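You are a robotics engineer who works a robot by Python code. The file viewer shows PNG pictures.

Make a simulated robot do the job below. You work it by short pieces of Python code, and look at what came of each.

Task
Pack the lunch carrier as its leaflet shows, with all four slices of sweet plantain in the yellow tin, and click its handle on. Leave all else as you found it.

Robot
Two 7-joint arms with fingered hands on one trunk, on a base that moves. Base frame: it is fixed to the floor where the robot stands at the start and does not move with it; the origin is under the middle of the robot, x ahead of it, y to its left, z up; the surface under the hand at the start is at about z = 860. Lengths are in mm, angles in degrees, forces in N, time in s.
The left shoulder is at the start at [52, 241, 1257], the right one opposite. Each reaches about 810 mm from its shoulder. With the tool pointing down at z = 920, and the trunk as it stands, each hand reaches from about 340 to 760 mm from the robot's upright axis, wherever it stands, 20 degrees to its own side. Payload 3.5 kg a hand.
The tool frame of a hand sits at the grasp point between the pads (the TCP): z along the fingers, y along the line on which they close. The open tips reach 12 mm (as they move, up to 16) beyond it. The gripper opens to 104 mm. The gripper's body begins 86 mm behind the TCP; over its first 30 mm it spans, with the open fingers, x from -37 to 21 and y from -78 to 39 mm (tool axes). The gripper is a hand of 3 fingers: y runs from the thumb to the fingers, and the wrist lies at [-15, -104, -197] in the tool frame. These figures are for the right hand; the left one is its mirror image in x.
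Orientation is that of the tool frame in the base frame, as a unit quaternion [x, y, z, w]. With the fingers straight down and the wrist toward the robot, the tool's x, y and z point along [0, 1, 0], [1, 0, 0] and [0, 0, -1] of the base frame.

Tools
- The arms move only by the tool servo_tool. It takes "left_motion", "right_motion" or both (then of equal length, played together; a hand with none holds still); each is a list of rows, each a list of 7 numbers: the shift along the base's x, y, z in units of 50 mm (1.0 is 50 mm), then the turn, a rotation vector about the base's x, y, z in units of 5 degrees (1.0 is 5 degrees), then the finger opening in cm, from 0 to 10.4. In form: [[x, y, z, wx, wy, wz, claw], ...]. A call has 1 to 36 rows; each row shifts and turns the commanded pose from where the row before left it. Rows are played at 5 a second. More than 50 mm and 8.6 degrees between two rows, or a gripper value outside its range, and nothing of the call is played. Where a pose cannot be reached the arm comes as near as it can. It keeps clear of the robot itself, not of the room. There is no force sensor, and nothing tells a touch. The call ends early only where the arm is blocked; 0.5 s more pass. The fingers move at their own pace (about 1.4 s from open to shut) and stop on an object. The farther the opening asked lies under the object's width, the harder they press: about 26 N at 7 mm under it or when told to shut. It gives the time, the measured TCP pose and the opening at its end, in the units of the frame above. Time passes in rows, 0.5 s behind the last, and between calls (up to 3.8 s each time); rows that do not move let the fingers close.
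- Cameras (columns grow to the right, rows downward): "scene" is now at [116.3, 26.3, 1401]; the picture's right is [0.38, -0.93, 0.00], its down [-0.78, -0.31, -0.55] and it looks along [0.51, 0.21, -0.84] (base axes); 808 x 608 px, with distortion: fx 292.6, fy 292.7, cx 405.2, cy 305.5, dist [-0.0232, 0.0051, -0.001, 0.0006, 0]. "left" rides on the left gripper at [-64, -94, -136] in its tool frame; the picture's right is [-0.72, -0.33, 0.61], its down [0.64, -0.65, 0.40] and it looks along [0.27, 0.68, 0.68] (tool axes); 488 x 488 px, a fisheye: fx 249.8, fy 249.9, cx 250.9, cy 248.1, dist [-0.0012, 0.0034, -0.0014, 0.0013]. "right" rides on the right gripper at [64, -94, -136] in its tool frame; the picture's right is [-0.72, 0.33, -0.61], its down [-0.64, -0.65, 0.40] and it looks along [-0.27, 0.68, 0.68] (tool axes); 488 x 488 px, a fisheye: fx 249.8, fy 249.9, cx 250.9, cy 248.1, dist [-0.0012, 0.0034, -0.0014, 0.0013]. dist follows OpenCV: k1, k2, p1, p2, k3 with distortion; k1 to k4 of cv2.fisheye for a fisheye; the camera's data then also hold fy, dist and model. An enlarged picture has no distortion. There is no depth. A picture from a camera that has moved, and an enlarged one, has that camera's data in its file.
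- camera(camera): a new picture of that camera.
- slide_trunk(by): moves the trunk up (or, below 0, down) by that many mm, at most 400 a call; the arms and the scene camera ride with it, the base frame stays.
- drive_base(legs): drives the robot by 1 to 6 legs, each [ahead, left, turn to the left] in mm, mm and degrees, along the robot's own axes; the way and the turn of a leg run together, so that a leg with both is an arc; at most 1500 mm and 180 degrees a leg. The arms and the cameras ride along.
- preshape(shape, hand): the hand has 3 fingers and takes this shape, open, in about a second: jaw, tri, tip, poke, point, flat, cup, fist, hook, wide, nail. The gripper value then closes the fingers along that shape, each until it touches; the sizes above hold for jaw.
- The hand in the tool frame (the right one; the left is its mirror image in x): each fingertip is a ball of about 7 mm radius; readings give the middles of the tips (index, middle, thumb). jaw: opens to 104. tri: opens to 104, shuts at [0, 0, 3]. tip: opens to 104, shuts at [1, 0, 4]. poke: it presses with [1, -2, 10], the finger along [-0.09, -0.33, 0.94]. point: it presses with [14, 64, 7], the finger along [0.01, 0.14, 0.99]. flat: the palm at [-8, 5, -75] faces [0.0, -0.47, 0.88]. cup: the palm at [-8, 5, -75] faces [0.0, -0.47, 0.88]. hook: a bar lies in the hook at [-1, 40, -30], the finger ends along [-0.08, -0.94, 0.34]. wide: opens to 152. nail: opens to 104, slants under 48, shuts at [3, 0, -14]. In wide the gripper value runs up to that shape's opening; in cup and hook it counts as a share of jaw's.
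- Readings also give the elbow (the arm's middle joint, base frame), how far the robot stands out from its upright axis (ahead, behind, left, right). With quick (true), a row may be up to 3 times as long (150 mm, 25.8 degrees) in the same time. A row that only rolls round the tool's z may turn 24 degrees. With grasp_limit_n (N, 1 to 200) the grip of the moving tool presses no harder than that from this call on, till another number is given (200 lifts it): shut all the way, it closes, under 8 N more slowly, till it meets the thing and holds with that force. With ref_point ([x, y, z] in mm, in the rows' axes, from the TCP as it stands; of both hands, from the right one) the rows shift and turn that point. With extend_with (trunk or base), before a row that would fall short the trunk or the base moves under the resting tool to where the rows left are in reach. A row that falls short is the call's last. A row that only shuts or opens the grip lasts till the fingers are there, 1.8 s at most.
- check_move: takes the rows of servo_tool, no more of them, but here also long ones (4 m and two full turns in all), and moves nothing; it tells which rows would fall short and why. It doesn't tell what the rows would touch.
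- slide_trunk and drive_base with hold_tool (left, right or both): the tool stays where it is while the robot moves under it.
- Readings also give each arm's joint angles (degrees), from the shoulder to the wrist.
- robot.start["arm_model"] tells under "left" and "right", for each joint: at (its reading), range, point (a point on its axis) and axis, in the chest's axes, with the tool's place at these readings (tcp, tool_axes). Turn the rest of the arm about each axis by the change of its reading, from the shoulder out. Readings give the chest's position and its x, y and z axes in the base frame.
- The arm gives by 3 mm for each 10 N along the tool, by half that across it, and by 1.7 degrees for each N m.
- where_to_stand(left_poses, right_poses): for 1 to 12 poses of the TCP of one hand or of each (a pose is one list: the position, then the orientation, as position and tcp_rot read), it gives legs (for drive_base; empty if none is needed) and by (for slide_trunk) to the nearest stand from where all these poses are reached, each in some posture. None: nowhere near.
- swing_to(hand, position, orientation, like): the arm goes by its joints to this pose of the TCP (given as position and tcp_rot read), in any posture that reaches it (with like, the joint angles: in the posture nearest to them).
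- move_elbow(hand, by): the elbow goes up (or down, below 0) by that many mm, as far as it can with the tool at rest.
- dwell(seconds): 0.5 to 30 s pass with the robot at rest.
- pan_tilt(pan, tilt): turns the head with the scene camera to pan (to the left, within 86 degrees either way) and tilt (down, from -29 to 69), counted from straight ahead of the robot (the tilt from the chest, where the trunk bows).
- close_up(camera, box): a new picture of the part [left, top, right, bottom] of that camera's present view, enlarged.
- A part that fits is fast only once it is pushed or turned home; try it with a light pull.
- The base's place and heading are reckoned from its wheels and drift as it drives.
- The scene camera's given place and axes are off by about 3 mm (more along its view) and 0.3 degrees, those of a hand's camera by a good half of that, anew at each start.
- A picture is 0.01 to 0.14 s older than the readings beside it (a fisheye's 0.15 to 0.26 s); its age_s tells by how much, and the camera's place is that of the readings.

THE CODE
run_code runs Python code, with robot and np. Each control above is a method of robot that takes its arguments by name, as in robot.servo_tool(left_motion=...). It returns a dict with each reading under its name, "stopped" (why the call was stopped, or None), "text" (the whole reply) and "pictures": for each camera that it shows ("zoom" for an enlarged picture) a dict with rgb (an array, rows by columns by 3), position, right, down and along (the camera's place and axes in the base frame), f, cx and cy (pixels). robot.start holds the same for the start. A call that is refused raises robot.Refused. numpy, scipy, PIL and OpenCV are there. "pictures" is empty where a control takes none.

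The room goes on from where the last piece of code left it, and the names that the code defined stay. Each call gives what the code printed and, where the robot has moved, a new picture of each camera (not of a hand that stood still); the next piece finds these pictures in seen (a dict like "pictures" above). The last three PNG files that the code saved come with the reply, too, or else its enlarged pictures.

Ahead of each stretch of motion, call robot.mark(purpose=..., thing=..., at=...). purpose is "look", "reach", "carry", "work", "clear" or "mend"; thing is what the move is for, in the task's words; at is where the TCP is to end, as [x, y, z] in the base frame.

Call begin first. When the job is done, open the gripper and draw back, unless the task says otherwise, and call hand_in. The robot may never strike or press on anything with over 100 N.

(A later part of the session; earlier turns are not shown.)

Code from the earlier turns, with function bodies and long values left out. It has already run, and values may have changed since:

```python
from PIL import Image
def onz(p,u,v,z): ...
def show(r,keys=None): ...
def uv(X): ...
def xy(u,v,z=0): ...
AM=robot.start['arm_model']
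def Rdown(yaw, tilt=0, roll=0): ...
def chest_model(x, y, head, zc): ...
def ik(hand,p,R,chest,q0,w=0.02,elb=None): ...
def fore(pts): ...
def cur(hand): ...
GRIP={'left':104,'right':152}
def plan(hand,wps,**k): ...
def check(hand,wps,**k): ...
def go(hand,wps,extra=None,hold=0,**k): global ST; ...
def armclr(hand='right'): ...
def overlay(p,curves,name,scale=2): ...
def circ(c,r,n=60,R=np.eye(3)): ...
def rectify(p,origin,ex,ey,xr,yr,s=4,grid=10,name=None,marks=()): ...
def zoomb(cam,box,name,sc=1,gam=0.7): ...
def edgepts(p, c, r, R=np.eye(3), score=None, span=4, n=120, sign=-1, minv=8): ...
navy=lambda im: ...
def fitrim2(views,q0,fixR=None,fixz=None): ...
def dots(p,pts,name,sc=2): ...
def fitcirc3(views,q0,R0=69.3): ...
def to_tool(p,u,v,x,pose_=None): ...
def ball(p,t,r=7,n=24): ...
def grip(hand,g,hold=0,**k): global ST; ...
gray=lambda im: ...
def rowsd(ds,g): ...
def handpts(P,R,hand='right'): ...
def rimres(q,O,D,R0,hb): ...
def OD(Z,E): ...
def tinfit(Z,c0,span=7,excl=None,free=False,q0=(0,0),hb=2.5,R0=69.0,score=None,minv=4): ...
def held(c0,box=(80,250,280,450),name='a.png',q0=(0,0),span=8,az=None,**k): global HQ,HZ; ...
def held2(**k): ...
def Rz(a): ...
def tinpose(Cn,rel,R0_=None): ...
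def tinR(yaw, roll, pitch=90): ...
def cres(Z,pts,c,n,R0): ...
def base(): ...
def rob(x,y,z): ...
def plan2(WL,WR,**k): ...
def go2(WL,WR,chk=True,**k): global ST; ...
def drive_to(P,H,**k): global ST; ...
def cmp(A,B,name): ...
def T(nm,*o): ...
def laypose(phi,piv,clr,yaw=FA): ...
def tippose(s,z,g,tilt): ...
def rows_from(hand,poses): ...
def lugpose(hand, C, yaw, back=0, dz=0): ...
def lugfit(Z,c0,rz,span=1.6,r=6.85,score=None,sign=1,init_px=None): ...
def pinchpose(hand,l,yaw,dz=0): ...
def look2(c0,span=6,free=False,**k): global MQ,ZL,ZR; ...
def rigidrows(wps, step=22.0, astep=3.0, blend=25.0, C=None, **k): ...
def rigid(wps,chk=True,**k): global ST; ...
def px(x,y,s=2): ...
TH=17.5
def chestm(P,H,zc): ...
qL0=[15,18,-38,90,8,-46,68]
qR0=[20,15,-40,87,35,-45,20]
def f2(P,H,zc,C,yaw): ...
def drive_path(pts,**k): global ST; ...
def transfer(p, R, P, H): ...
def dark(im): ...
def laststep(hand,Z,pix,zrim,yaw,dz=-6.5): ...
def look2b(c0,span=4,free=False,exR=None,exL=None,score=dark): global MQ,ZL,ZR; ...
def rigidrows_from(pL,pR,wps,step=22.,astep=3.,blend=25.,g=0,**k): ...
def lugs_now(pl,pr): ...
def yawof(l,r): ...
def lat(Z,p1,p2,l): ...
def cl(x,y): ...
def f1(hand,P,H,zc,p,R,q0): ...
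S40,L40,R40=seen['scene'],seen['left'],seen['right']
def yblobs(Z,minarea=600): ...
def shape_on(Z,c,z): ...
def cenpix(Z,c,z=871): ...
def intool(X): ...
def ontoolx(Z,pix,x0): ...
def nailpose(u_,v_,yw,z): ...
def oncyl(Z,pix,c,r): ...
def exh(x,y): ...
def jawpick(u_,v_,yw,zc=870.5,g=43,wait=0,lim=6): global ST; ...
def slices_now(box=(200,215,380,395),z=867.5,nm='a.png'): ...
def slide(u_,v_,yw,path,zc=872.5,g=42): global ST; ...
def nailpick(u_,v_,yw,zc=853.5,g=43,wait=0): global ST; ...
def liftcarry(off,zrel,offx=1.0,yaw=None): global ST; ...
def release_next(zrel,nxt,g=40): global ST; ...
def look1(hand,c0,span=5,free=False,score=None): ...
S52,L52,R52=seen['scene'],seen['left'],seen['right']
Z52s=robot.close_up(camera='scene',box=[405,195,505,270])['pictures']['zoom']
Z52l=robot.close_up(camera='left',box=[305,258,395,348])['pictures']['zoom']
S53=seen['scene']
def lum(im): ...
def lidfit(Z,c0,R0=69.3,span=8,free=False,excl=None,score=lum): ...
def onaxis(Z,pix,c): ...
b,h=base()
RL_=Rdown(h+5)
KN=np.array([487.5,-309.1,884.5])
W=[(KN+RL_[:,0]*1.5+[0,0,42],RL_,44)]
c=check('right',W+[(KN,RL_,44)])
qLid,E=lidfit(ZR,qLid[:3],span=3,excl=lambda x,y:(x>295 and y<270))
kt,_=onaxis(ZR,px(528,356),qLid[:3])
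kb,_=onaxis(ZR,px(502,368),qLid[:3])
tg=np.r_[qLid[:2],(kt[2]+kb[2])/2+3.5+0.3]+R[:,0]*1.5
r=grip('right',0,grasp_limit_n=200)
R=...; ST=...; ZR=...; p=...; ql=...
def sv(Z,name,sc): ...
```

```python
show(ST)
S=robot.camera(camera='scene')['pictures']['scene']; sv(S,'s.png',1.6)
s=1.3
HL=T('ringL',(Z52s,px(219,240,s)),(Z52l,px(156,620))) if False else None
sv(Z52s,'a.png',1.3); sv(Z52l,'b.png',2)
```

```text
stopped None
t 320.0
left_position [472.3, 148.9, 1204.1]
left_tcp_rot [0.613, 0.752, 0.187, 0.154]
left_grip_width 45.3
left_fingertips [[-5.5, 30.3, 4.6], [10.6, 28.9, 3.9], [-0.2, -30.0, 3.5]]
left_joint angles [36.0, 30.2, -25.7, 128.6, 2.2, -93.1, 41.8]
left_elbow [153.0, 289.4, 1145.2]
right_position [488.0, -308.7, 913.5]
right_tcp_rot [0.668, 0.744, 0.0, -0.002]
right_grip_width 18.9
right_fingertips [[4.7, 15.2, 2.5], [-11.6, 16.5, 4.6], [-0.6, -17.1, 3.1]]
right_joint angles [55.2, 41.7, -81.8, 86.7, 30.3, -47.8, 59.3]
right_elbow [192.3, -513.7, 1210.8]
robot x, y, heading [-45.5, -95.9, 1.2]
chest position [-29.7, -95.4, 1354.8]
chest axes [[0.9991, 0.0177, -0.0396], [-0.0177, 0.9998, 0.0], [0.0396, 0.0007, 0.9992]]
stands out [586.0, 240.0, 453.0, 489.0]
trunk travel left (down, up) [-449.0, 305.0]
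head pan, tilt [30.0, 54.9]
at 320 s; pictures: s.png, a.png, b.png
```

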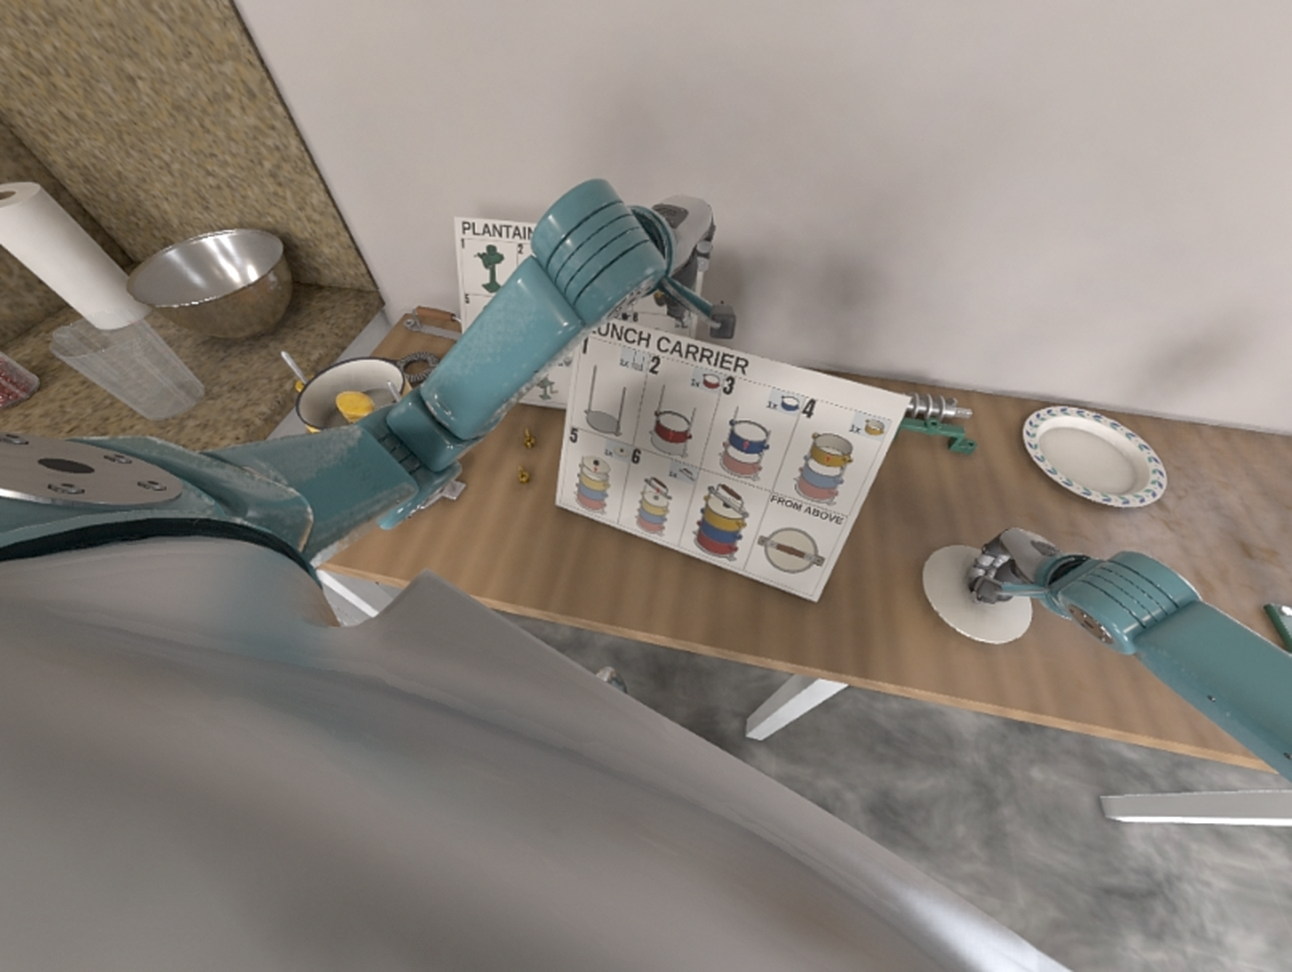

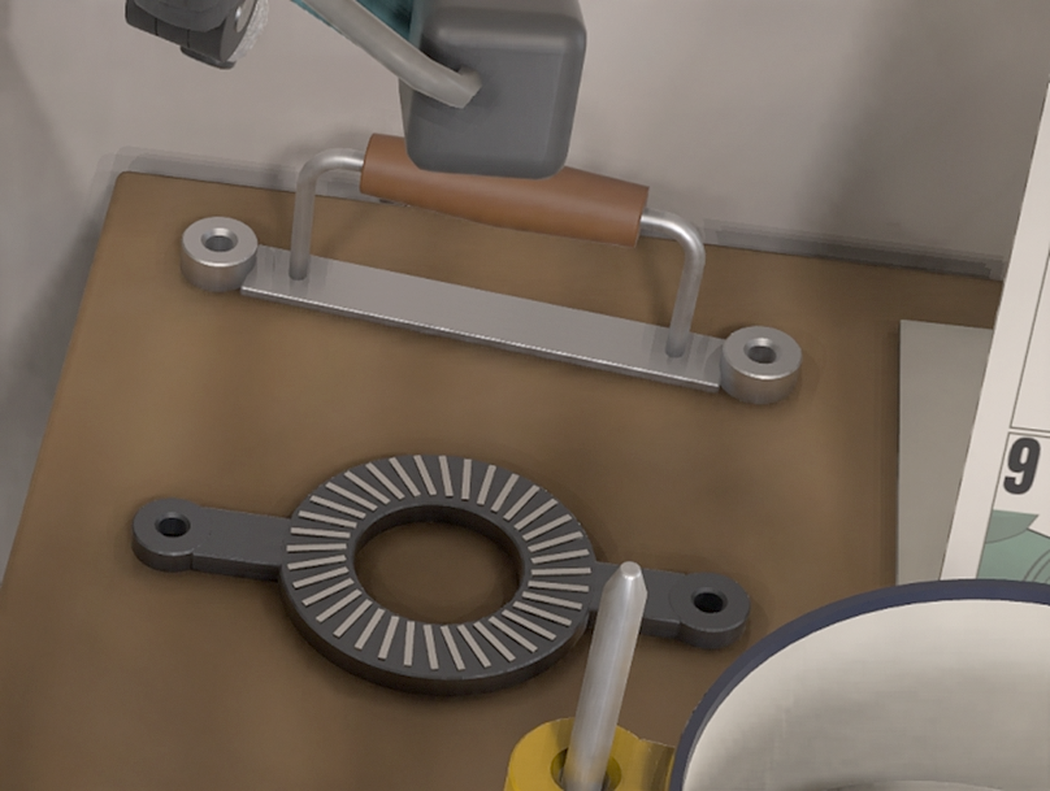

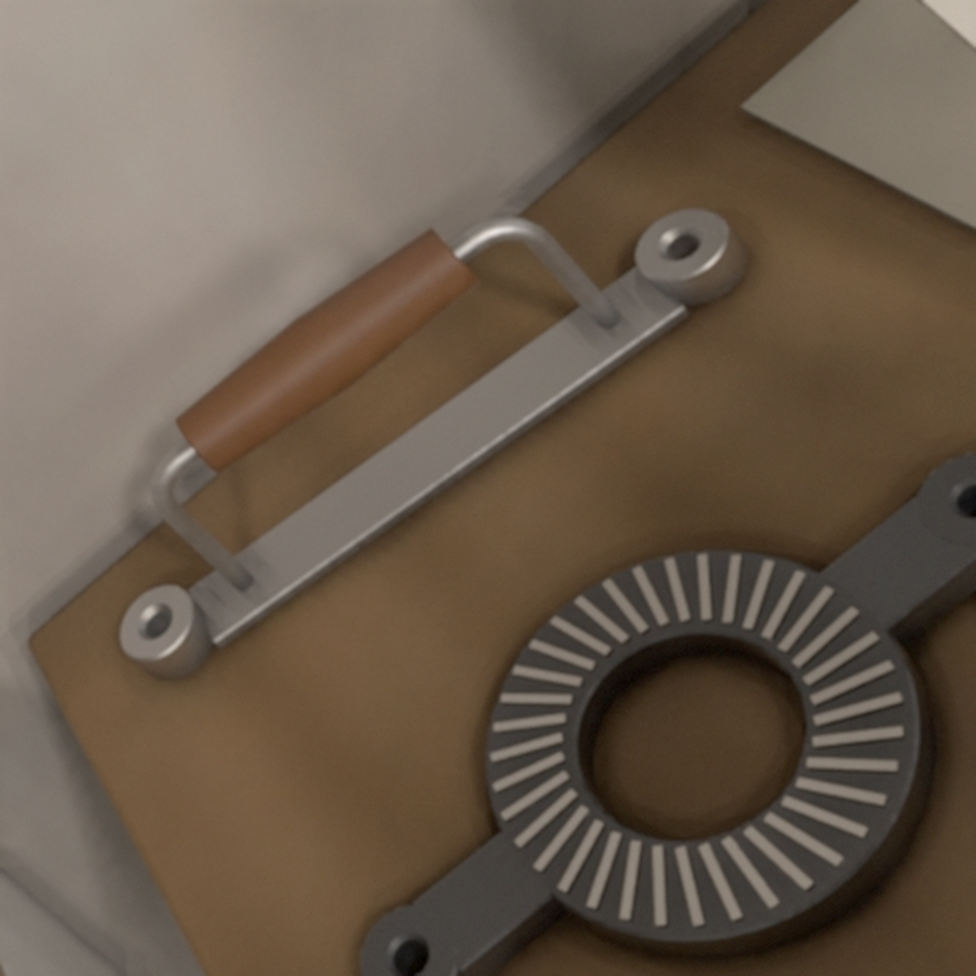

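```python
s=1.3
HL=T('ringL',(Z52s,*px(219,240,s)),(Z52l,*px(156,620)))
HR=T('ringR',(Z52s,*px(761,351,s)),(Z52l,*px(682,244)))
GL=T('gripL',(Z52s,*px(368,165,s)),(Z52l,*px(197,446)))
GR=T('gripR',(Z52s,*px(642,215,s)),(Z52l,*px(454,258)))
print(np.linalg.norm(HL-HR))
for nm,a,b in (('L',(219,240),(156,620)),('R',(761,351),(682,244))):
    print(nm,uv(onz(Z52s,*px(*a,s),880)),uv(onz(Z52l,*px(*b),873)))
print('wall',uv(onz(Z52l,*px(32,642),860)),uv(onz(Z52l,*px(745,12),860)), uv(onz(Z52l,*px(20,615),860)))
print('foot',uv(onz(Z52l,*px(742,105),862)))
Z=zoomb('scene',[345,260,465,350],'a.png',1.3)
Z=zoomb('scene',[420,290,540,380],'b.png',1.3)
```

```text
ringL [516.2 825.7 900.4] table [740.6 632.3 900.4] [2.4, 2.4]
ringR [620.4 678.  840.6] table [795.6 460.  840.6] [0.8, 0.8]
gripL [487.8 769.  967.6] table [696.5 586.7 967.6] [2.7, 2.7]
gripR [658.7 737.3 844.4] table [849.9 505.1 844.4] [1.6, 1.6]
190.4881465537246
L [763.4 634.  880. ] [775.8 640.5 873. ]
R [747.6 463.7 880. ] [757.9 466.8 873. ]
wall [818.4 680.7 860. ] [828.2 398.6 860. ] [831.6 680.2 860. ]
foot [796.8 423.4 862. ]
at 320 s; pictures: a.png, b.png
```

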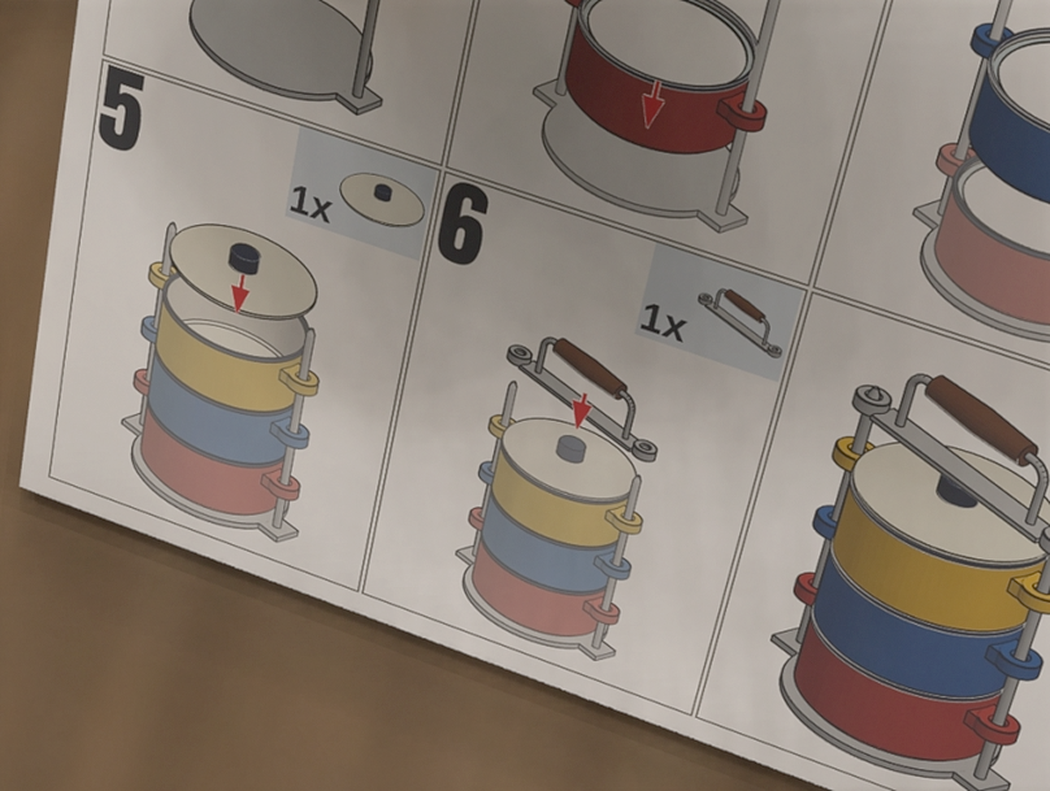

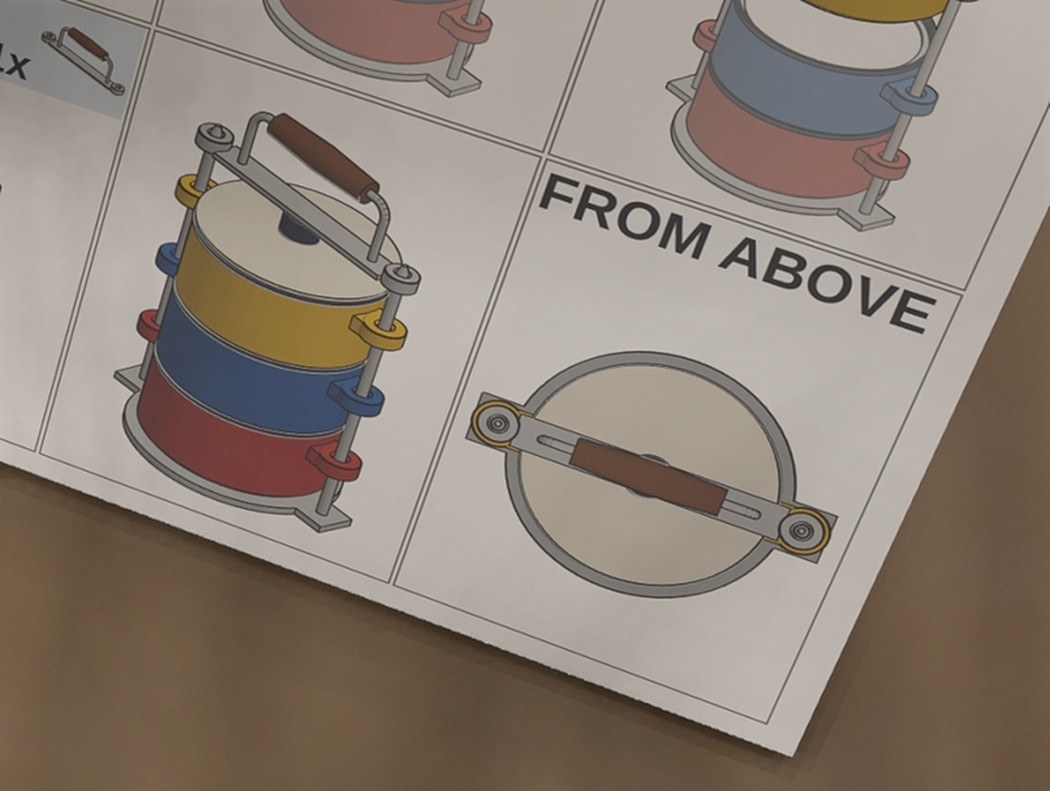

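```python
print(AM['left']['range'],AM['right']['range'],qL0,qR0)
qL=ST['left_joint angles']; qR=ST['right_joint angles']
for (u,v,h) in [(-10,400,0),(-10,330,0),(-10,330,10),(-10,400,-10),(-40,400,-10),(-40,450,-15),(-60,400,0)]:
  for zc in (1355,1420):
    P=xy(u,v); H=TH+h
    print((u,v,h),zc)
    for yw in (20,45): print('   lid',yw,f1('right',P,H,zc,xy(389,424,1077),Rdown(TH+yw),qR), f1('right',P,H,zc,xy(389,424,1175),Rdown(TH+yw),qR))
    for tl in (25,35): print('   handle',tl,f1('left',P,H,zc,xy(761,552,909),Rdown(TH-6,tl),qL0), f1('left',P,H,zc,xy(389,424,1140),Rdown(TH-7.5,tl),qL))
```

```text
[[-66.0, 170.0], [-23.0, 147.0], [-147.0, 147.0], [2.0, 144.0], [-164.0, 164.0], [-115.0, 115.0], [-172.0, 172.0]] [[-66.0, 170.0], [-23.0, 147.0], [-147.0, 147.0], [2.0, 144.0], [-164.0, 164.0], [-115.0, 115.0], [-172.0, 172.0]] [15, 18, -38, 90, 8, -46, 68] [20, 15, -40, 87, 35, -45, 20]
(-10, 400, 0) 1355
   lid 20 r e0 [68, 18, -82, 118, 33, -91, 73] elb [302, 97, 1233]  r e0 [83, 16, -76, 120, 49, -97, 75] elb [325, 104, 1306] 
   lid 45 r e0 [73, 25, -84, 117, 45, -70, 49] elb [301, 61, 1257]  r e0 [84, 24, -77, 119, 59, -78, 49] elb [317, 66, 1314] 
   handle 25 l e54 [58, -3, -28, 11, -36, -4, 61] elb [293, 614, 1204]  l e0 [30, 10, -58, 137, -21, -102, 45] elb [182, 672, 1093] 
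   handle 35 l e53 [55, -6, 6, 11, -10, 7, 0] elb [287, 615, 1192]  l e0 [24, 14, -63, 137, -34, -91, 48] elb [153, 690, 1080] 
(-10, 400, 0) 1420
   lid 20 r e0 [59, 18, -86, 111, 24, -83, 71] elb [274, 95, 1263]  r e0 [72, 17, -81, 118, 39, -92, 73] elb [304, 98, 1325] 
   lid 45 r e0 [65, 24, -89, 110, 37, -62, 48] elb [280, 64, 1291]  r e0 [76, 25, -82, 117, 50, -71, 48] elb [299, 62, 1343] 
   handle 25 l e95 [52, -7, 20, 11, -52, 2, 28] elb [273, 615, 1250]  l e0 [21, 15, -59, 130, -25, -88, 50] elb [134, 695, 1142] 
   handle 35 l e97 [50, -6, 7, 11, -9, 9, -2] elb [267, 616, 1242]  l e0 [16, 18, -63, 129, -39, -79, 56] elb [111, 711, 1138] 
(-10, 330, 0) 1355
   lid 20 r e0 [69, 4, -83, 106, 32, -92, 74] elb [309, 98, 1232]  r e0 [82, 3, -77, 108, 46, -98, 76] elb [330, 105, 1304] 
   lid 45 r e0 [73, 11, -85, 107, 43, -72, 51] elb [316, 61, 1252]  r e0 [84, 10, -78, 109, 56, -79, 51] elb [331, 66, 1313] 
   handle 25 l e51 [59, 4, -47, 11, 9, -1, 35] elb [295, 575, 1203]  l e7 [26, 22, -49, 144, -12, -98, 44] elb [161, 664, 1095] 
   handle 35 l e50 [55, 2, -12, 11, -11, 8, 20] elb [288, 576, 1191]  l e10 [20, 26, -55, 144, -28, -86, 50] elb [131, 686, 1091] 
(-10, 330, 0) 1420
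   lid 20 r e0 [60, 5, -86, 100, 24, -84, 72] elb [282, 95, 1262]  r e0 [72, 4, -81, 106, 37, -93, 74] elb [311, 99, 1324] 
   lid 45 r e0 [65, 11, -89, 100, 36, -65, 50] elb [293, 62, 1285]  r e0 [76, 11, -83, 106, 48, -74, 50] elb [314, 62, 1340] 
   handle 25 l e92 [52, 2, -17, 11, -9, 2, 23] elb [274, 573, 1249]  l e0 [15, 27, -50, 138, -18, -82, 48] elb [105, 688, 1152] 
   handle 35 l e94 [50, 0, 5, 11, -25, 10, 17] elb [268, 574, 1241]  l e0 [9, 30, -53, 137, -33, -71, 55] elb [76, 702, 1151] 
(-10, 330, 10) 1355
   lid 20 r e0 [67, 14, -81, 115, 31, -97, 80] elb [348, 103, 1227]  r e0 [82, 13, -76, 117, 47, -103, 82] elb [371, 114, 1301] 
   lid 45 r e0 [71, 22, -83, 116, 40, -77, 58] elb [354, 62, 1250]  r e0 [84, 21, -77, 118, 55, -84, 59] elb [371, 70, 1312] 
   handle 25 l e88 [60, -5, -41, 11, 3, -2, 29] elb [256, 576, 1210]  l e0 [30, 16, -53, 138, -8, -92, 41] elb [127, 660, 1097] 
   handle 35 l e86 [57, -8, -9, 11, -22, 6, 22] elb [250, 576, 1200]  l e0 [24, 19, -56, 139, -21, -80, 44] elb [91, 673, 1086] 
(-10, 330, 10) 1420
   lid 20 r e0 [59, 15, -84, 108, 22, -89, 78] elb [321, 96, 1258]  r e0 [71, 14, -80, 115, 36, -98, 80] elb [350, 105, 1320] 
   lid 45 r e0 [63, 22, -87, 109, 32, -69, 57] elb [331, 60, 1282]  r e0 [75, 22, -82, 116, 46, -78, 58] elb [354, 63, 1338] 
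   handle 25 l e128 [54, -7, -19, 11, -10, 1, 20] elb [236, 574, 1257]  l e0 [21, 19, -54, 130, -14, -78, 44] elb [77, 671, 1149] 
   handle 35 l e128 [52, -7, -11, 11, -8, 7, 9] elb [231, 574, 1249]  l e0 [15, 23, -56, 130, -27, -66, 50] elb [46, 681, 1143] 
(-10, 400, -10) 1355
   lid 20 r e0 [70, 7, -84, 109, 35, -85, 67] elb [263, 99, 1237]  r e0 [83, 6, -78, 111, 49, -92, 69] elb [284, 102, 1308] 
   lid 45 r e0 [74, 13, -86, 107, 49, -66, 42] elb [263, 67, 1258]  r e0 [84, 12, -78, 109, 61, -74, 41] elb [277, 70, 1313] 
   handle 25 l e18 [57, 6, -25, 11, -32, -3, 59] elb [331, 608, 1196]  l e1 [26, 16, -55, 144, -26, -108, 47] elb [214, 670, 1088] 
   handle 35 l e18 [57, 9, -80, 12, -77, -16, 159] elb [322, 609, 1182]  l e0 [20, 20, -60, 144, -39, -97, 49] elb [184, 692, 1078] 
(-10, 400, -10) 1420
   lid 20 r e0 [61, 8, -88, 103, 27, -78, 65] elb [237, 101, 1267]  r e0 [74, 7, -82, 109, 40, -86, 67] elb [264, 99, 1328] 
   lid 45 r e0 [67, 13, -90, 101, 42, -58, 40] elb [243, 73, 1293]  r e0 [76, 13, -83, 107, 54, -68, 40] elb [260, 69, 1344] 
   handle 25 l e61 [51, 1, 26, 12, -54, 3, 31] elb [309, 609, 1242]  l e0 [16, 21, -56, 136, -30, -93, 53] elb [165, 704, 1142] 
   handle 35 l e63 [49, 0, 36, 11, -45, 13, 11] elb [302, 610, 1232]  l e0 [12, 24, -60, 135, -44, -85, 60] elb [145, 721, 1141] 
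(-40, 400, -10) 1355
   lid 20 r e0 [71, 7, -83, 103, 37, -81, 63] elb [237, 102, 1244]  r e0 [83, 6, -77, 105, 50, -88, 64] elb [255, 104, 1310] 
   lid 45 r e0 [75, 12, -85, 100, 52, -63, 36] elb [236, 75, 1261]  r e0 [84, 11, -77, 102, 62, -73, 35] elb [249, 77, 1312] 
   handle 25 l e43 [58, 7, -28, 11, -32, -4, 62] elb [304, 608, 1202]  l e0 [28, 17, -50, 140, -20, -104, 47] elb [194, 675, 1094] 
   handle 35 l e43 [55, 2, 21, 11, -30, 8, 12] elb [297, 609, 1189]  l e0 [22, 20, -55, 140, -34, -94, 50] elb [166, 695, 1084] 
(-40, 400, -10) 1420
   lid 20 r e0 [63, 7, -87, 96, 30, -73, 62] elb [213, 107, 1276]  r e0 [75, 6, -82, 102, 42, -82, 63] elb [237, 103, 1334] 
   lid 45 r e0 [68, 11, -89, 93, 47, -55, 34] elb [218, 82, 1298]  r e0 [77, 12, -82, 100, 56, -66, 34] elb [233, 77, 1345] 
   handle 25 l e85 [52, 2, 22, 11, -49, 2, 30] elb [283, 609, 1248]  l e0 [18, 21, -52, 132, -25, -90, 53] elb [148, 702, 1147] 
   handle 35 l e87 [51, 0, 41, 11, -53, 11, 14] elb [277, 610, 1239]  l e0 [14, 24, -56, 131, -39, -81, 59] elb [128, 719, 1144] 
(-40, 450, -15) 1355
   lid 20 r e0 [72, 10, -84, 104, 39, -77, 58] elb [205, 111, 1249]  r e0 [84, 9, -77, 106, 52, -84, 58] elb [222, 111, 1311] 
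   lid 45 r e0 [75, 14, -84, 100, 56, -61, 28] elb [202, 89, 1263]  r e0 [83, 13, -76, 102, 66, -71, 28] elb [214, 91, 1310] 
   handle 25 l e31 [58, 8, -40, 11, -41, -7, 85] elb [320, 630, 1199]  l e0 [30, 13, -54, 136, -26, -109, 49] elb [221, 677, 1095] 
   handle 35 l e31 [57, 9, -63, 11, -78, -15, 145] elb [312, 631, 1186]  l e0 [25, 15, -59, 136, -39, -100, 52] elb [198, 696, 1084] 
(-40, 450, -15) 1420
   lid 20 r e0 [64, 10, -87, 98, 33, -69, 57] elb [183, 118, 1281]  r e0 [75, 10, -82, 104, 44, -78, 57] elb [205, 112, 1337] 
   lid 45 r e0 [68, 13, -89, 93, 52, -52, 26] elb [186, 99, 1301]  r e0 [76, 14, -81, 100, 60, -63, 26] elb [199, 92, 1345] 
   handle 25 l e73 [52, 8, -37, 11, -72, -8, 114] elb [299, 634, 1245]  l e0 [21, 16, -55, 129, -30, -95, 55] elb [179, 707, 1145] 
   handle 35 l e75 [50, 8, -44, 11, -99, -15, 148] elb [292, 634, 1236]  l e0 [17, 19, -60, 128, -43, -88, 61] elb [163, 724, 1141] 
(-60, 400, 0) 1355
   lid 20 r e0 [71, 17, -81, 108, 36, -83, 67] elb [258, 98, 1246]  r e0 [83, 17, -76, 110, 50, -90, 67] elb [276, 102, 1309] 
   lid 45 r e0 [74, 23, -83, 106, 50, -64, 41] elb [256, 69, 1264]  r e0 [84, 22, -76, 108, 62, -74, 40] elb [268, 72, 1313] 
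   handle 25 l e97 [60, -3, -19, 11, -34, -4, 49] elb [248, 615, 1211]  l e0 [34, 10, -53, 128, -15, -96, 45] elb [150, 674, 1104] 
   handle 35 l e96 [58, -7, 17, 11, -29, 6, 8] elb [243, 616, 1202]  l e0 [28, 13, -56, 130, -27, -85, 48] elb [124, 689, 1090] 
(-60, 400, 0) 1420
   lid 20 r e0 [63, 17, -84, 101, 29, -76, 66] elb [234, 101, 1278]  r e0 [74, 17, -80, 108, 41, -84, 67] elb [257, 99, 1334] 
   lid 45 r e0 [67, 22, -88, 99, 44, -56, 40] elb [238, 75, 1301]  r e0 [76, 23, -81, 105, 55, -67, 39] elb [253, 70, 1347] 
   handle 25 l e137 [54, -6, 15, 11, -40, 1, 21] elb [229, 616, 1258]  l e0 [25, 13, -54, 122, -19, -83, 49] elb [107, 690, 1152] 
   handle 35 l e137 [53, -6, 15, 11, -21, 7, 2] elb [224, 616, 1252]  l e0 [21, 16, -58, 121, -32, -73, 55] elb [84, 703, 1144]
at 320 s; pictures: none, as the robot has not moved
```

```python
def segd(a,b,c,d):
    t=np.linspace(0,1,25)[:,None]; A=a+(b-a)*t; C=c+(d-c)*t
    return np.linalg.norm(A[:,None]-C[None],axis=2).min()
def f3(hand,P,H,zc,p,R,q0,elb=None):
    ch=chest_model(P[0],P[1],H,zc); q,e,pts=ik(hand,p,R,ch,q0,elb=elb)
    E=pts[3]; W=pts[5]; Sh=pts[1]
    rod=(xy(401,508,860),xy(401,508,1101))
    return f'{hand[0]} e{e:.0f} {q.round(0).astype(int).tolist()} sh {uv(Sh).round(0).astype(int).tolist()} elb {uv(E).round(0).astype(int).tolist()} wr {uv(W).round(0).astype(int).tolist()} rod {min(segd(E,W,*rod),segd(Sh,E,*rod)):.0f}'
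for (u,v,h) in [(-10,400,-10),(-10,400,-15),(-10,430,-15),(-10,400,-20),(-10,430,-25)]:
  for zc in (1260,1310,1355):
    P=xy(u,v); H=TH+h
    print((u,v,h),zc)
    for tl in (30,): 
        print('   handle',tl,f3('left',P,H,zc,xy(761,552,909),Rdown(TH-6,tl),[45,25,-40,50,0,-30,45]))
        print('   place',tl,f3('left',P,H,zc,xy(389,424,1160),Rdown(TH-7.5,tl),qL))
    print('   lid',f3('right',P,H,zc,xy(389,424,1175),Rdown(TH+30),qR))
```

```text
(-10, 400, -10) 1260
   handle 30 l e0 [50, 22, -38, 54, -2, -26, 46] sh [86, 629, 1258] elb [316, 685, 1069] wr [574, 587, 1028] rod 135
   place 30 l e22 [115, 20, -97, 144, 49, -115, 120] sh [86, 629, 1258] elb [371, 658, 1355] wr [215, 436, 1289] rod 248
   lid r e0 [97, 7, -70, 109, 66, -90, 59] sh [2, 156, 1258] elb [298, 95, 1280] wr [306, 359, 1372] rod 324
(-10, 400, -10) 1310
   handle 30 l e0 [50, 13, -31, 34, -14, -13, 50] sh [79, 631, 1309] elb [317, 644, 1121] wr [574, 587, 1028] rod 115
   place 30 l e19 [30, 1, -51, 144, -37, -115, 29] sh [79, 631, 1309] elb [222, 588, 1045] wr [212, 439, 1281] rod 186
   lid r e0 [90, 8, -74, 111, 60, -87, 59] sh [-4, 157, 1309] elb [291, 90, 1296] wr [306, 359, 1372] rod 324
(-10, 400, -10) 1355
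   handle 30 l e17 [58, 9, -73, 12, -70, -10, 146] sh [73, 632, 1354] elb [327, 609, 1189] wr [560, 587, 1037] rod 98
   place 30 l e8 [27, 14, -57, 144, -32, -108, 45] sh [73, 632, 1354] elb [214, 659, 1087] wr [206, 454, 1277] rod 211
   lid r e0 [84, 9, -78, 111, 53, -84, 59] sh [-10, 158, 1354] elb [281, 87, 1311] wr [306, 359, 1372] rod 324
(-10, 400, -15) 1260
   handle 30 l e0 [43, 29, -34, 63, -2, -30, 49] sh [105, 620, 1258] elb [321, 700, 1060] wr [574, 587, 1028] rod 142
   place 30 l e35 [121, 21, -100, 144, 58, -115, 126] sh [105, 620, 1258] elb [382, 629, 1382] wr [220, 418, 1294] rod 256
   lid r e0 [97, 1, -70, 105, 66, -88, 55] sh [-19, 156, 1258] elb [277, 96, 1279] wr [306, 359, 1372] rod 324
(-10, 400, -15) 1310
   handle 30 l e0 [43, 22, -30, 48, -12, -19, 51] sh [99, 622, 1309] elb [317, 666, 1103] wr [574, 587, 1028] rod 126
   place 30 l e32 [26, -3, -48, 144, -47, -115, 23] sh [99, 622, 1309] elb [215, 555, 1037] wr [216, 420, 1282] rod 186
   lid r e0 [90, 3, -74, 107, 60, -85, 55] sh [-25, 157, 1309] elb [270, 92, 1296] wr [306, 359, 1372] rod 324
(-10, 400, -15) 1355
   handle 30 l e1 [54, 16, -60, 18, -70, -10, 135] sh [93, 623, 1354] elb [341, 620, 1179] wr [574, 587, 1028] rod 105
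   place 30 l e21 [24, 14, -56, 144, -39, -111, 43] sh [93, 623, 1354] elb [224, 638, 1081] wr [210, 436, 1274] rod 197
   lid r e0 [84, 4, -78, 107, 54, -82, 55] sh [-31, 159, 1354] elb [261, 89, 1312] wr [306, 359, 1372] rod 324
(-10, 430, -15) 1260
   handle 30 l e0 [45, 25, -34, 62, -6, -31, 50] sh [105, 650, 1258] elb [324, 709, 1057] wr [574, 587, 1028] rod 147
   place 30 l e16 [121, 17, -102, 144, 55, -115, 129] sh [105, 650, 1258] elb [382, 640, 1382] wr [210, 442, 1285] rod 254
   lid r e0 [97, 7, -70, 109, 68, -88, 54] sh [-19, 186, 1258] elb [270, 98, 1278] wr [306, 359, 1372] rod 324
(-10, 430, -15) 1310
   handle 30 l e0 [44, 18, -30, 46, -17, -20, 55] sh [99, 652, 1309] elb [320, 676, 1103] wr [574, 587, 1028] rod 132
   place 30 l e13 [27, -1, -52, 144, -44, -115, 27] sh [99, 652, 1309] elb [223, 588, 1040] wr [208, 446, 1280] rod 187
   lid r e0 [90, 8, -74, 110, 61, -84, 54] sh [-25, 187, 1309] elb [262, 93, 1296] wr [306, 359, 1372] rod 324
(-10, 430, -15) 1355
   handle 30 l e2 [57, 12, -68, 13, -65, -12, 138] sh [93, 653, 1354] elb [342, 622, 1184] wr [573, 587, 1029] rod 108
   place 30 l e2 [28, 14, -59, 144, -36, -112, 46] sh [93, 653, 1354] elb [238, 663, 1088] wr [204, 461, 1278] rod 201
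   lid r e0 [84, 9, -78, 111, 55, -81, 54] sh [-31, 189, 1354] elb [252, 91, 1312] wr [306, 359, 1372] rod 324
(-10, 400, -20) 1260
   handle 30 l e0 [37, 36, -30, 71, -3, -32, 52] sh [124, 609, 1258] elb [326, 711, 1056] wr [574, 587, 1028] rod 148
   place 30 l e47 [126, 21, -103, 144, 66, -115, 132] sh [124, 609, 1258] elb [390, 599, 1403] wr [223, 400, 1299] rod 266
   lid r e0 [97, -4, -70, 100, 66, -87, 51] sh [-40, 157, 1258] elb [257, 100, 1277] wr [306, 359, 1372] rod 324
(-10, 400, -20) 1310
   handle 30 l e0 [36, 29, -27, 57, -11, -22, 54] sh [118, 612, 1309] elb [319, 681, 1093] wr [574, 587, 1028] rod 134
   place 30 l e45 [23, -5, -47, 144, -56, -115, 19] sh [118, 612, 1309] elb [211, 528, 1033] wr [217, 400, 1282] rod 189
   lid r e0 [90, -3, -74, 102, 60, -83, 51] sh [-47, 160, 1309] elb [249, 96, 1295] wr [306, 359, 1372] rod 324
(-10, 400, -20) 1355
   handle 30 l e0 [38, 18, -13, 39, -23, -9, 48] sh [112, 614, 1354] elb [320, 633, 1134] wr [574, 587, 1028] rod 109
   place 30 l e34 [21, 13, -55, 144, -47, -113, 41] sh [112, 614, 1354] elb [231, 619, 1075] wr [210, 418, 1269] rod 186
   lid r e0 [84, -2, -79, 102, 54, -80, 51] sh [-52, 162, 1354] elb [240, 94, 1311] wr [306, 359, 1372] rod 324
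(-10, 430, -25) 1260
   handle 30 l e0 [31, 38, -25, 76, -6, -36, 56] sh [142, 627, 1258] elb [336, 731, 1050] wr [574, 587, 1028] rod 157
   place 30 l e41 [29, -22, -42, 144, -71, -115, -1] sh [142, 627, 1258] elb [201, 453, 1018] wr [215, 406, 1293] rod 207
   lid r e0 [96, -4, -70, 99, 68, -84, 46] sh [-61, 191, 1258] elb [229, 108, 1275] wr [306, 359, 1372] rod 324
(-10, 430, -25) 1310
   handle 30 l e0 [31, 31, -23, 64, -14, -27, 58] sh [136, 630, 1309] elb [327, 703, 1085] wr [574, 587, 1028] rod 145
   place 30 l e38 [22, -6, -48, 144, -62, -115, 20] sh [136, 630, 1309] elb [214, 538, 1031] wr [210, 409, 1279] rod 188
   lid r e0 [90, -2, -74, 101, 62, -81, 46] sh [-67, 194, 1309] elb [222, 104, 1294] wr [306, 359, 1372] rod 324
(-10, 430, -25) 1355
   handle 30 l e0 [32, 22, -13, 48, -27, -15, 58] sh [130, 632, 1354] elb [322, 662, 1121] wr [575, 587, 1028] rod 125
   place 30 l e27 [20, 11, -55, 144, -52, -115, 41] sh [130, 632, 1354] elb [240, 620, 1072] wr [206, 426, 1270] rod 182
   lid r e0 [84, -1, -78, 101, 57, -77, 46] sh [-73, 196, 1354] elb [212, 102, 1312] wr [306, 359, 1372] rod 324
at 320 s; pictures: none, as the robot has not moved
```

```python
PB=xy(-10,430); HB=TH-25
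pl,Rl=transfer(xy(630,590,1205),Rdown(TH-6,30),PB,HB)
pr,Rr=transfer(xy(385,200,1185),Rdown(TH+10),PB,HB)
print(uv(pl),uv(pr))
b,h=base()
print(f3('left',PB,HB,1355,xy(630,590,1205),Rdown(TH-6,30),qL))
print(f3('right',PB,HB,1355,xy(385,200,1185),Rdown(TH+10),qR))
print(f3('right',b,h,1355,pr,Rr,qR))
p,R=cur('right'); print(uv(p))
# leaflet now
S=robot.camera(camera='scene')['pictures']['scene']
for nm,q,z in (('TR',(909,397),1149),('BR',(816,601),869),('BL',(557,504),869)): print(nm,uv(onz(S,*px(*q,1.6),z)))
```

```text
[ 536.2  177.2 1205. ] [ 353.  -245.4 1185. ]
l e0 [18, 44, 4, 126, 15, -78, 35] sh [130, 632, 1354] elb [294, 788, 1152] wr [443, 625, 1324] rod 238
r e0 [84, 33, -74, 115, 61, -77, 46] sh [-73, 196, 1354] elb [110, -43, 1319] wr [285, 167, 1382] rod 457
r e0 [84, 33, -74, 115, 61, -77, 46] sh [-99, -318, 1354] elb [118, -527, 1319] wr [259, -293, 1382] rod 861
[ 372.6 -441.2  913.5]
TR [ 447.2 -254.9 1149. ]
BR [ 323.7 -241.7  869. ]
BL [393.4 170.4 869. ]
at 320 s; pictures: none, as the robot has not moved
```

```python
for z in (1100,1140,1180): print('towel top',z,uv(onz(S,*px(12,192,1.6),z)))
print('towel low',uv(onz(S,*px(125,322,1.6),910)))
print('jug base',uv(onz(S,*px(170,405,1.6),910)),'jug rim',uv(onz(S,*px(100,335,1.6),1085)))
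print('red',uv(onz(S,*px(20,400,1.6),910)))
p,R=cur('right')
WR=[(p+[0,0,215],R,0),(xy(368,-410,1187),Rdown(yawR:=10),0),(pr,Rr,0)]
WL=[(pl,Rl,44)]
a,b_=plan2(WL,WR); print(len(a),robot.check_move(left_motion=a,right_motion=b_)['text'], GRIP)
```

```text
towel top 1100 [ 697.6 1382.6 1100. ]
towel top 1140 [ 630.4 1237.2 1140. ]
towel top 1180 [ 563.1 1091.9 1180. ]
towel low [ 587.4 1206.   910. ]
jug base [405.5 908.8 910. ] jug rim [ 387.   836.6 1085. ]
red [ 350.8 1192.7  910. ]
14 every row is in reach
left fingertips at the last pose, as now bent (base frame): [[486.0, 334.0, 1217.0], [480.0, 350.0, 1217.0], [435.0, 322.0, 1188.0]]
right fingertips at the last pose, as now bent (base frame): [[420.0, -114.0, 1182.0], [431.0, -126.0, 1181.0], [397.0, -137.0, 1182.0]] {'left': 44, 'right': 0}
at 320 s; pictures: scene
```

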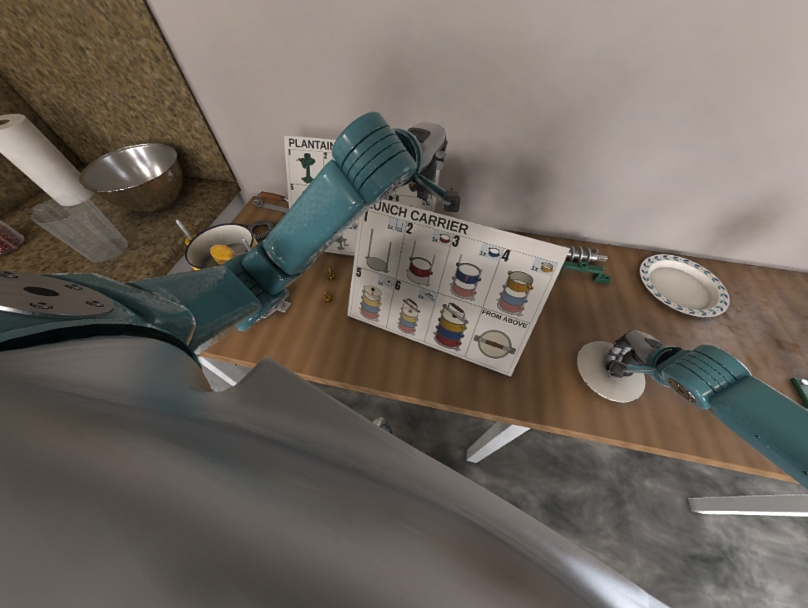

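```python
robot.mark(purpose='carry',thing='lid',at=[float(x) for x in xy(389,424,1077)])
go2(WL,WR,chk=False)
```

```text
stopped None t 323.3 chest [-30.4, -95.4, 1358.0]
left [ 458.7  330.1 1206.5] err [ 0.6 -0.1  1.5] [ 0.1 -0.  -0.3] grip 45.3 [17.6, 49.0, 0.9, 124.5, 16.5, -75.6, 39.8] elbow [60.0, 372.8, 1173.9]
right [ 412.5 -128.7 1184.8] err [ 2.  -0.8 -0.2] [-0.  -0.3  0.2] grip 18.2 [83.3, 31.6, -74.3, 112.8, 61.2, -76.0, 44.7] elbow [264.1, -469.7, 1321.9]
at 323 s; pictures: scene, right, left
```

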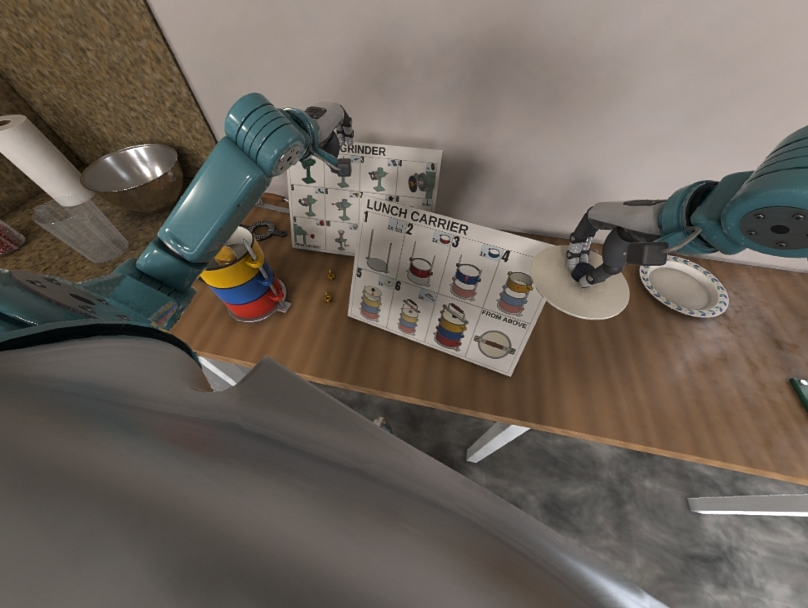

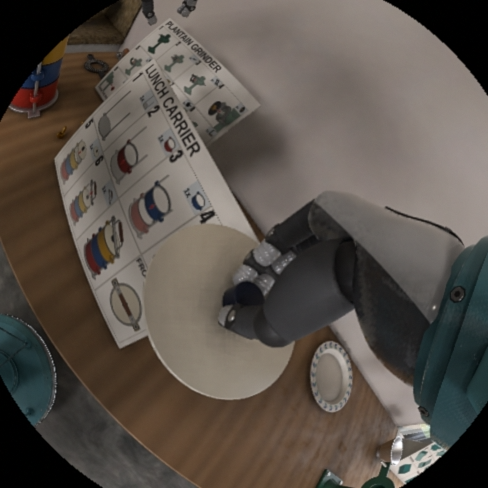

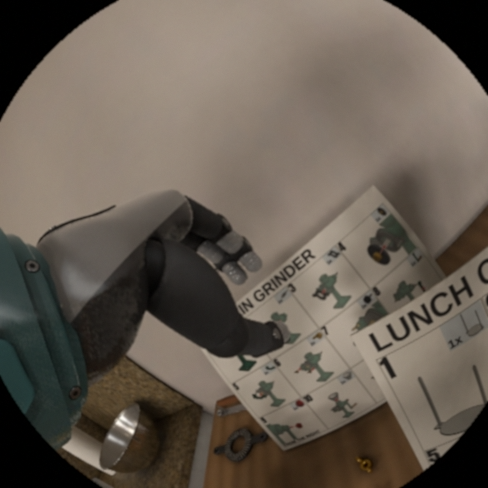

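```python
S54=seen['scene']; R54=seen['right']; L54=seen['left']
sv(S52,'a.png',1.5); print(uv(S52['position']),uv(S40['position']))
sv(S40,'b.png',1.5)
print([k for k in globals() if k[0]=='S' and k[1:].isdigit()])
```

```text
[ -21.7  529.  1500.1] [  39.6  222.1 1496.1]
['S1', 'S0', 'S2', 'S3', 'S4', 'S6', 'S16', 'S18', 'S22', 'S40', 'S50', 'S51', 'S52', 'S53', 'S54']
at 323 s; pictures: a.png, b.png
```

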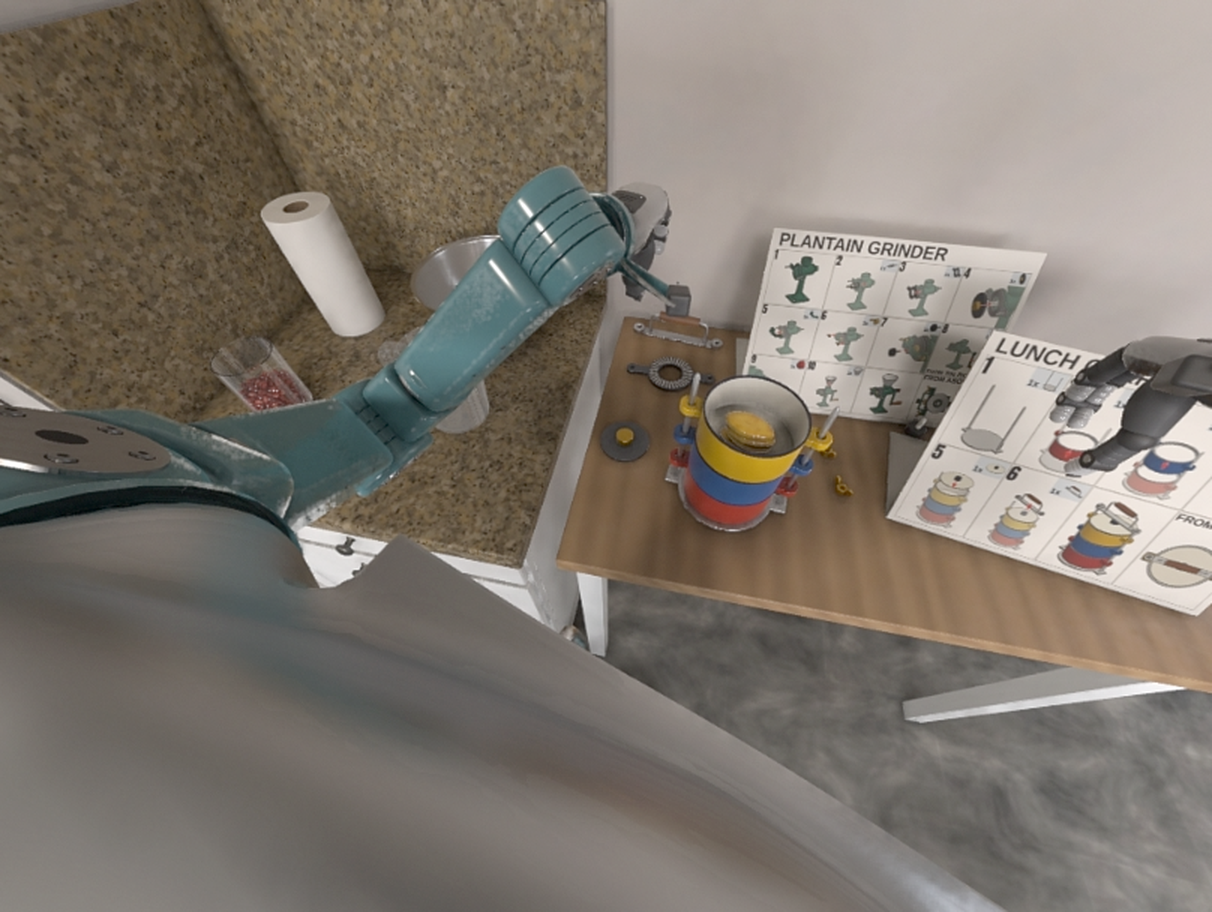

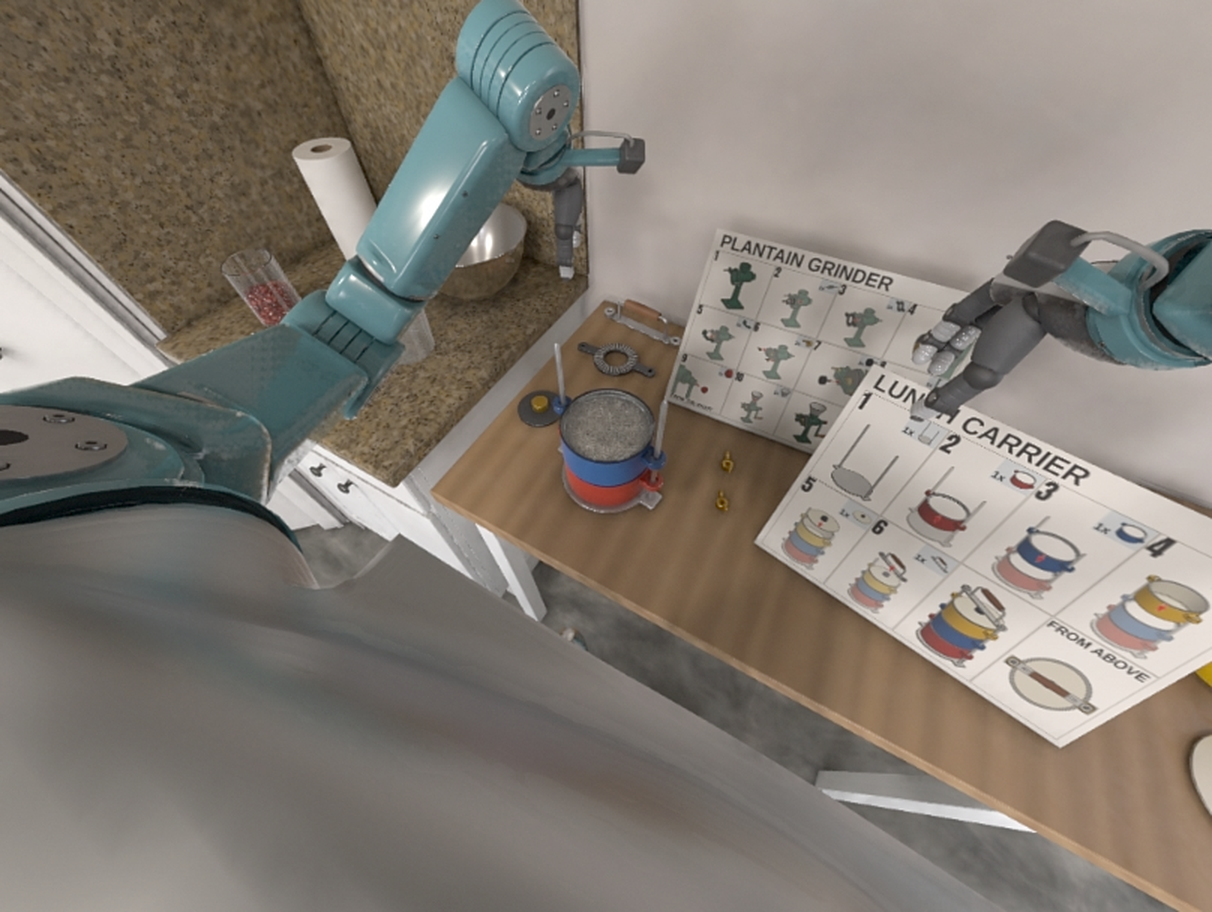

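```python
def campose(Sx):
    a=Sx['along']; hh=np.degrees(np.arctan2(a[1],a[0])); return hh
for Sx,q in ((S52,(572,632)),(S40,(571,635))):
    print('cam heading',campose(Sx)-TH,[uv(onz(Sx,*px(*q,1.5),z)).round(0).tolist() for z in (60,120,200)])
print('leg foot',uv(onz(S52,*px(600,655,1.5),10)),uv(onz(S40,*px(537,620,1.5),10)))
print('counter corner',uv(onz(S52,*px(521,569,1.5),908)),uv(onz(S40,*px(393,488,1.5),908)))
b,h=base()
for z in (60,120,200):
    X=onz(S54,381,421,z); print(z,Rz(-h)@(X-b))
print(Rz(-h)@(S54['position']-b))
for q in ((56,385),(30,423),(35,335),(5,315)):
    print([ (Rz(-h)@(onz(R54,*q,z)-b)).round(0).tolist() for z in (100,200)])
Z=zoomb('right',[0,290,150,440],'a.png',1.5)
```

```text
cam heading 12.540428096218982 [[289.0, 715.0, 60.0], [276.0, 707.0, 120.0], [259.0, 697.0, 200.0]]
cam heading 29.784974133515334 [[271.0, 488.0, 60.0], [262.0, 477.0, 120.0], [249.0, 462.0, 200.0]]
leg foot [251.2 616.   10. ] [263.5 620.4  10. ]
counter corner [172.5 697.5 908. ] [180.6 692.5 908. ]
60 [333.6 305.9  60. ]
120 [323.5 294.6 120. ]
200 [310.1 279.6 200. ]
[  91.6   35.2 1501.8]
[[204.0, -107.0, 100.0], [215.0, -102.0, 200.0]]
[[10.0, -227.0, 100.0], [37.0, -212.0, 200.0]]
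[[187.0, 123.0, 100.0], [200.0, 109.0, 200.0]]
[[64.0, 240.0, 100.0], [87.0, 216.0, 200.0]]
at 323 s; pictures: a.png
```

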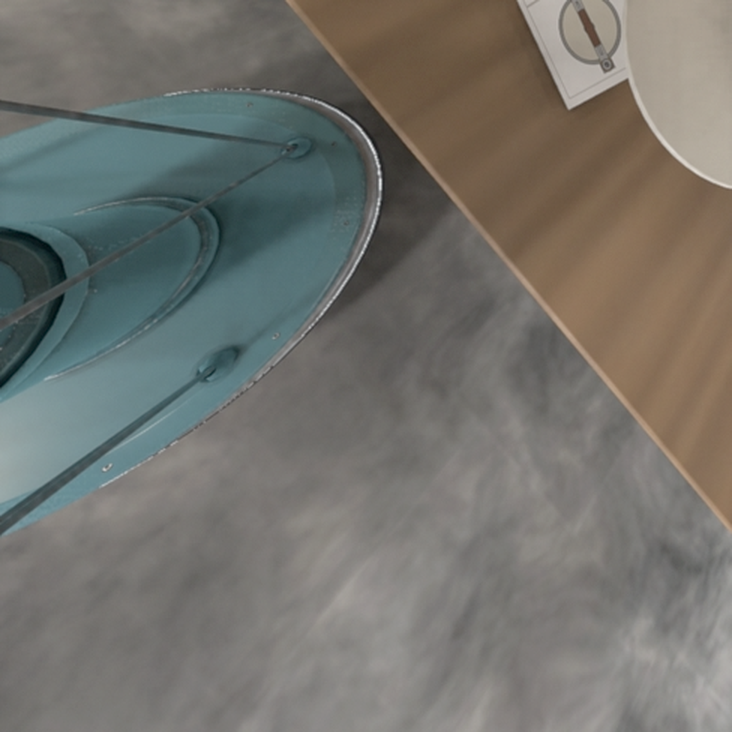

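```python
drive_path([(xy(-68,300),TH-17),(PB,HB)])
show(ST,['position','elbow','grip_width','heading'])
```

```text
legs [[-104.2, 363.2, -0.7], [7.6, 142.3, -8.0]] stopped None base table [ -3.4 423. ] heading table -25.3 t 326.9
stopped None
left_position [433.8, 744.7, 1206.7]
left_grip_width 45.3
left_elbow [49.5, 848.5, 1171.2]
right_position [318.3, 298.2, 1183.7]
right_grip_width 18.0
right_elbow [120.7, -13.0, 1320.7]
robot x, y, heading [-130.4, 402.4, -7.8]
chest position [-114.3, 400.9, 1356.3]
at 327 s; pictures: scene, right, left
```

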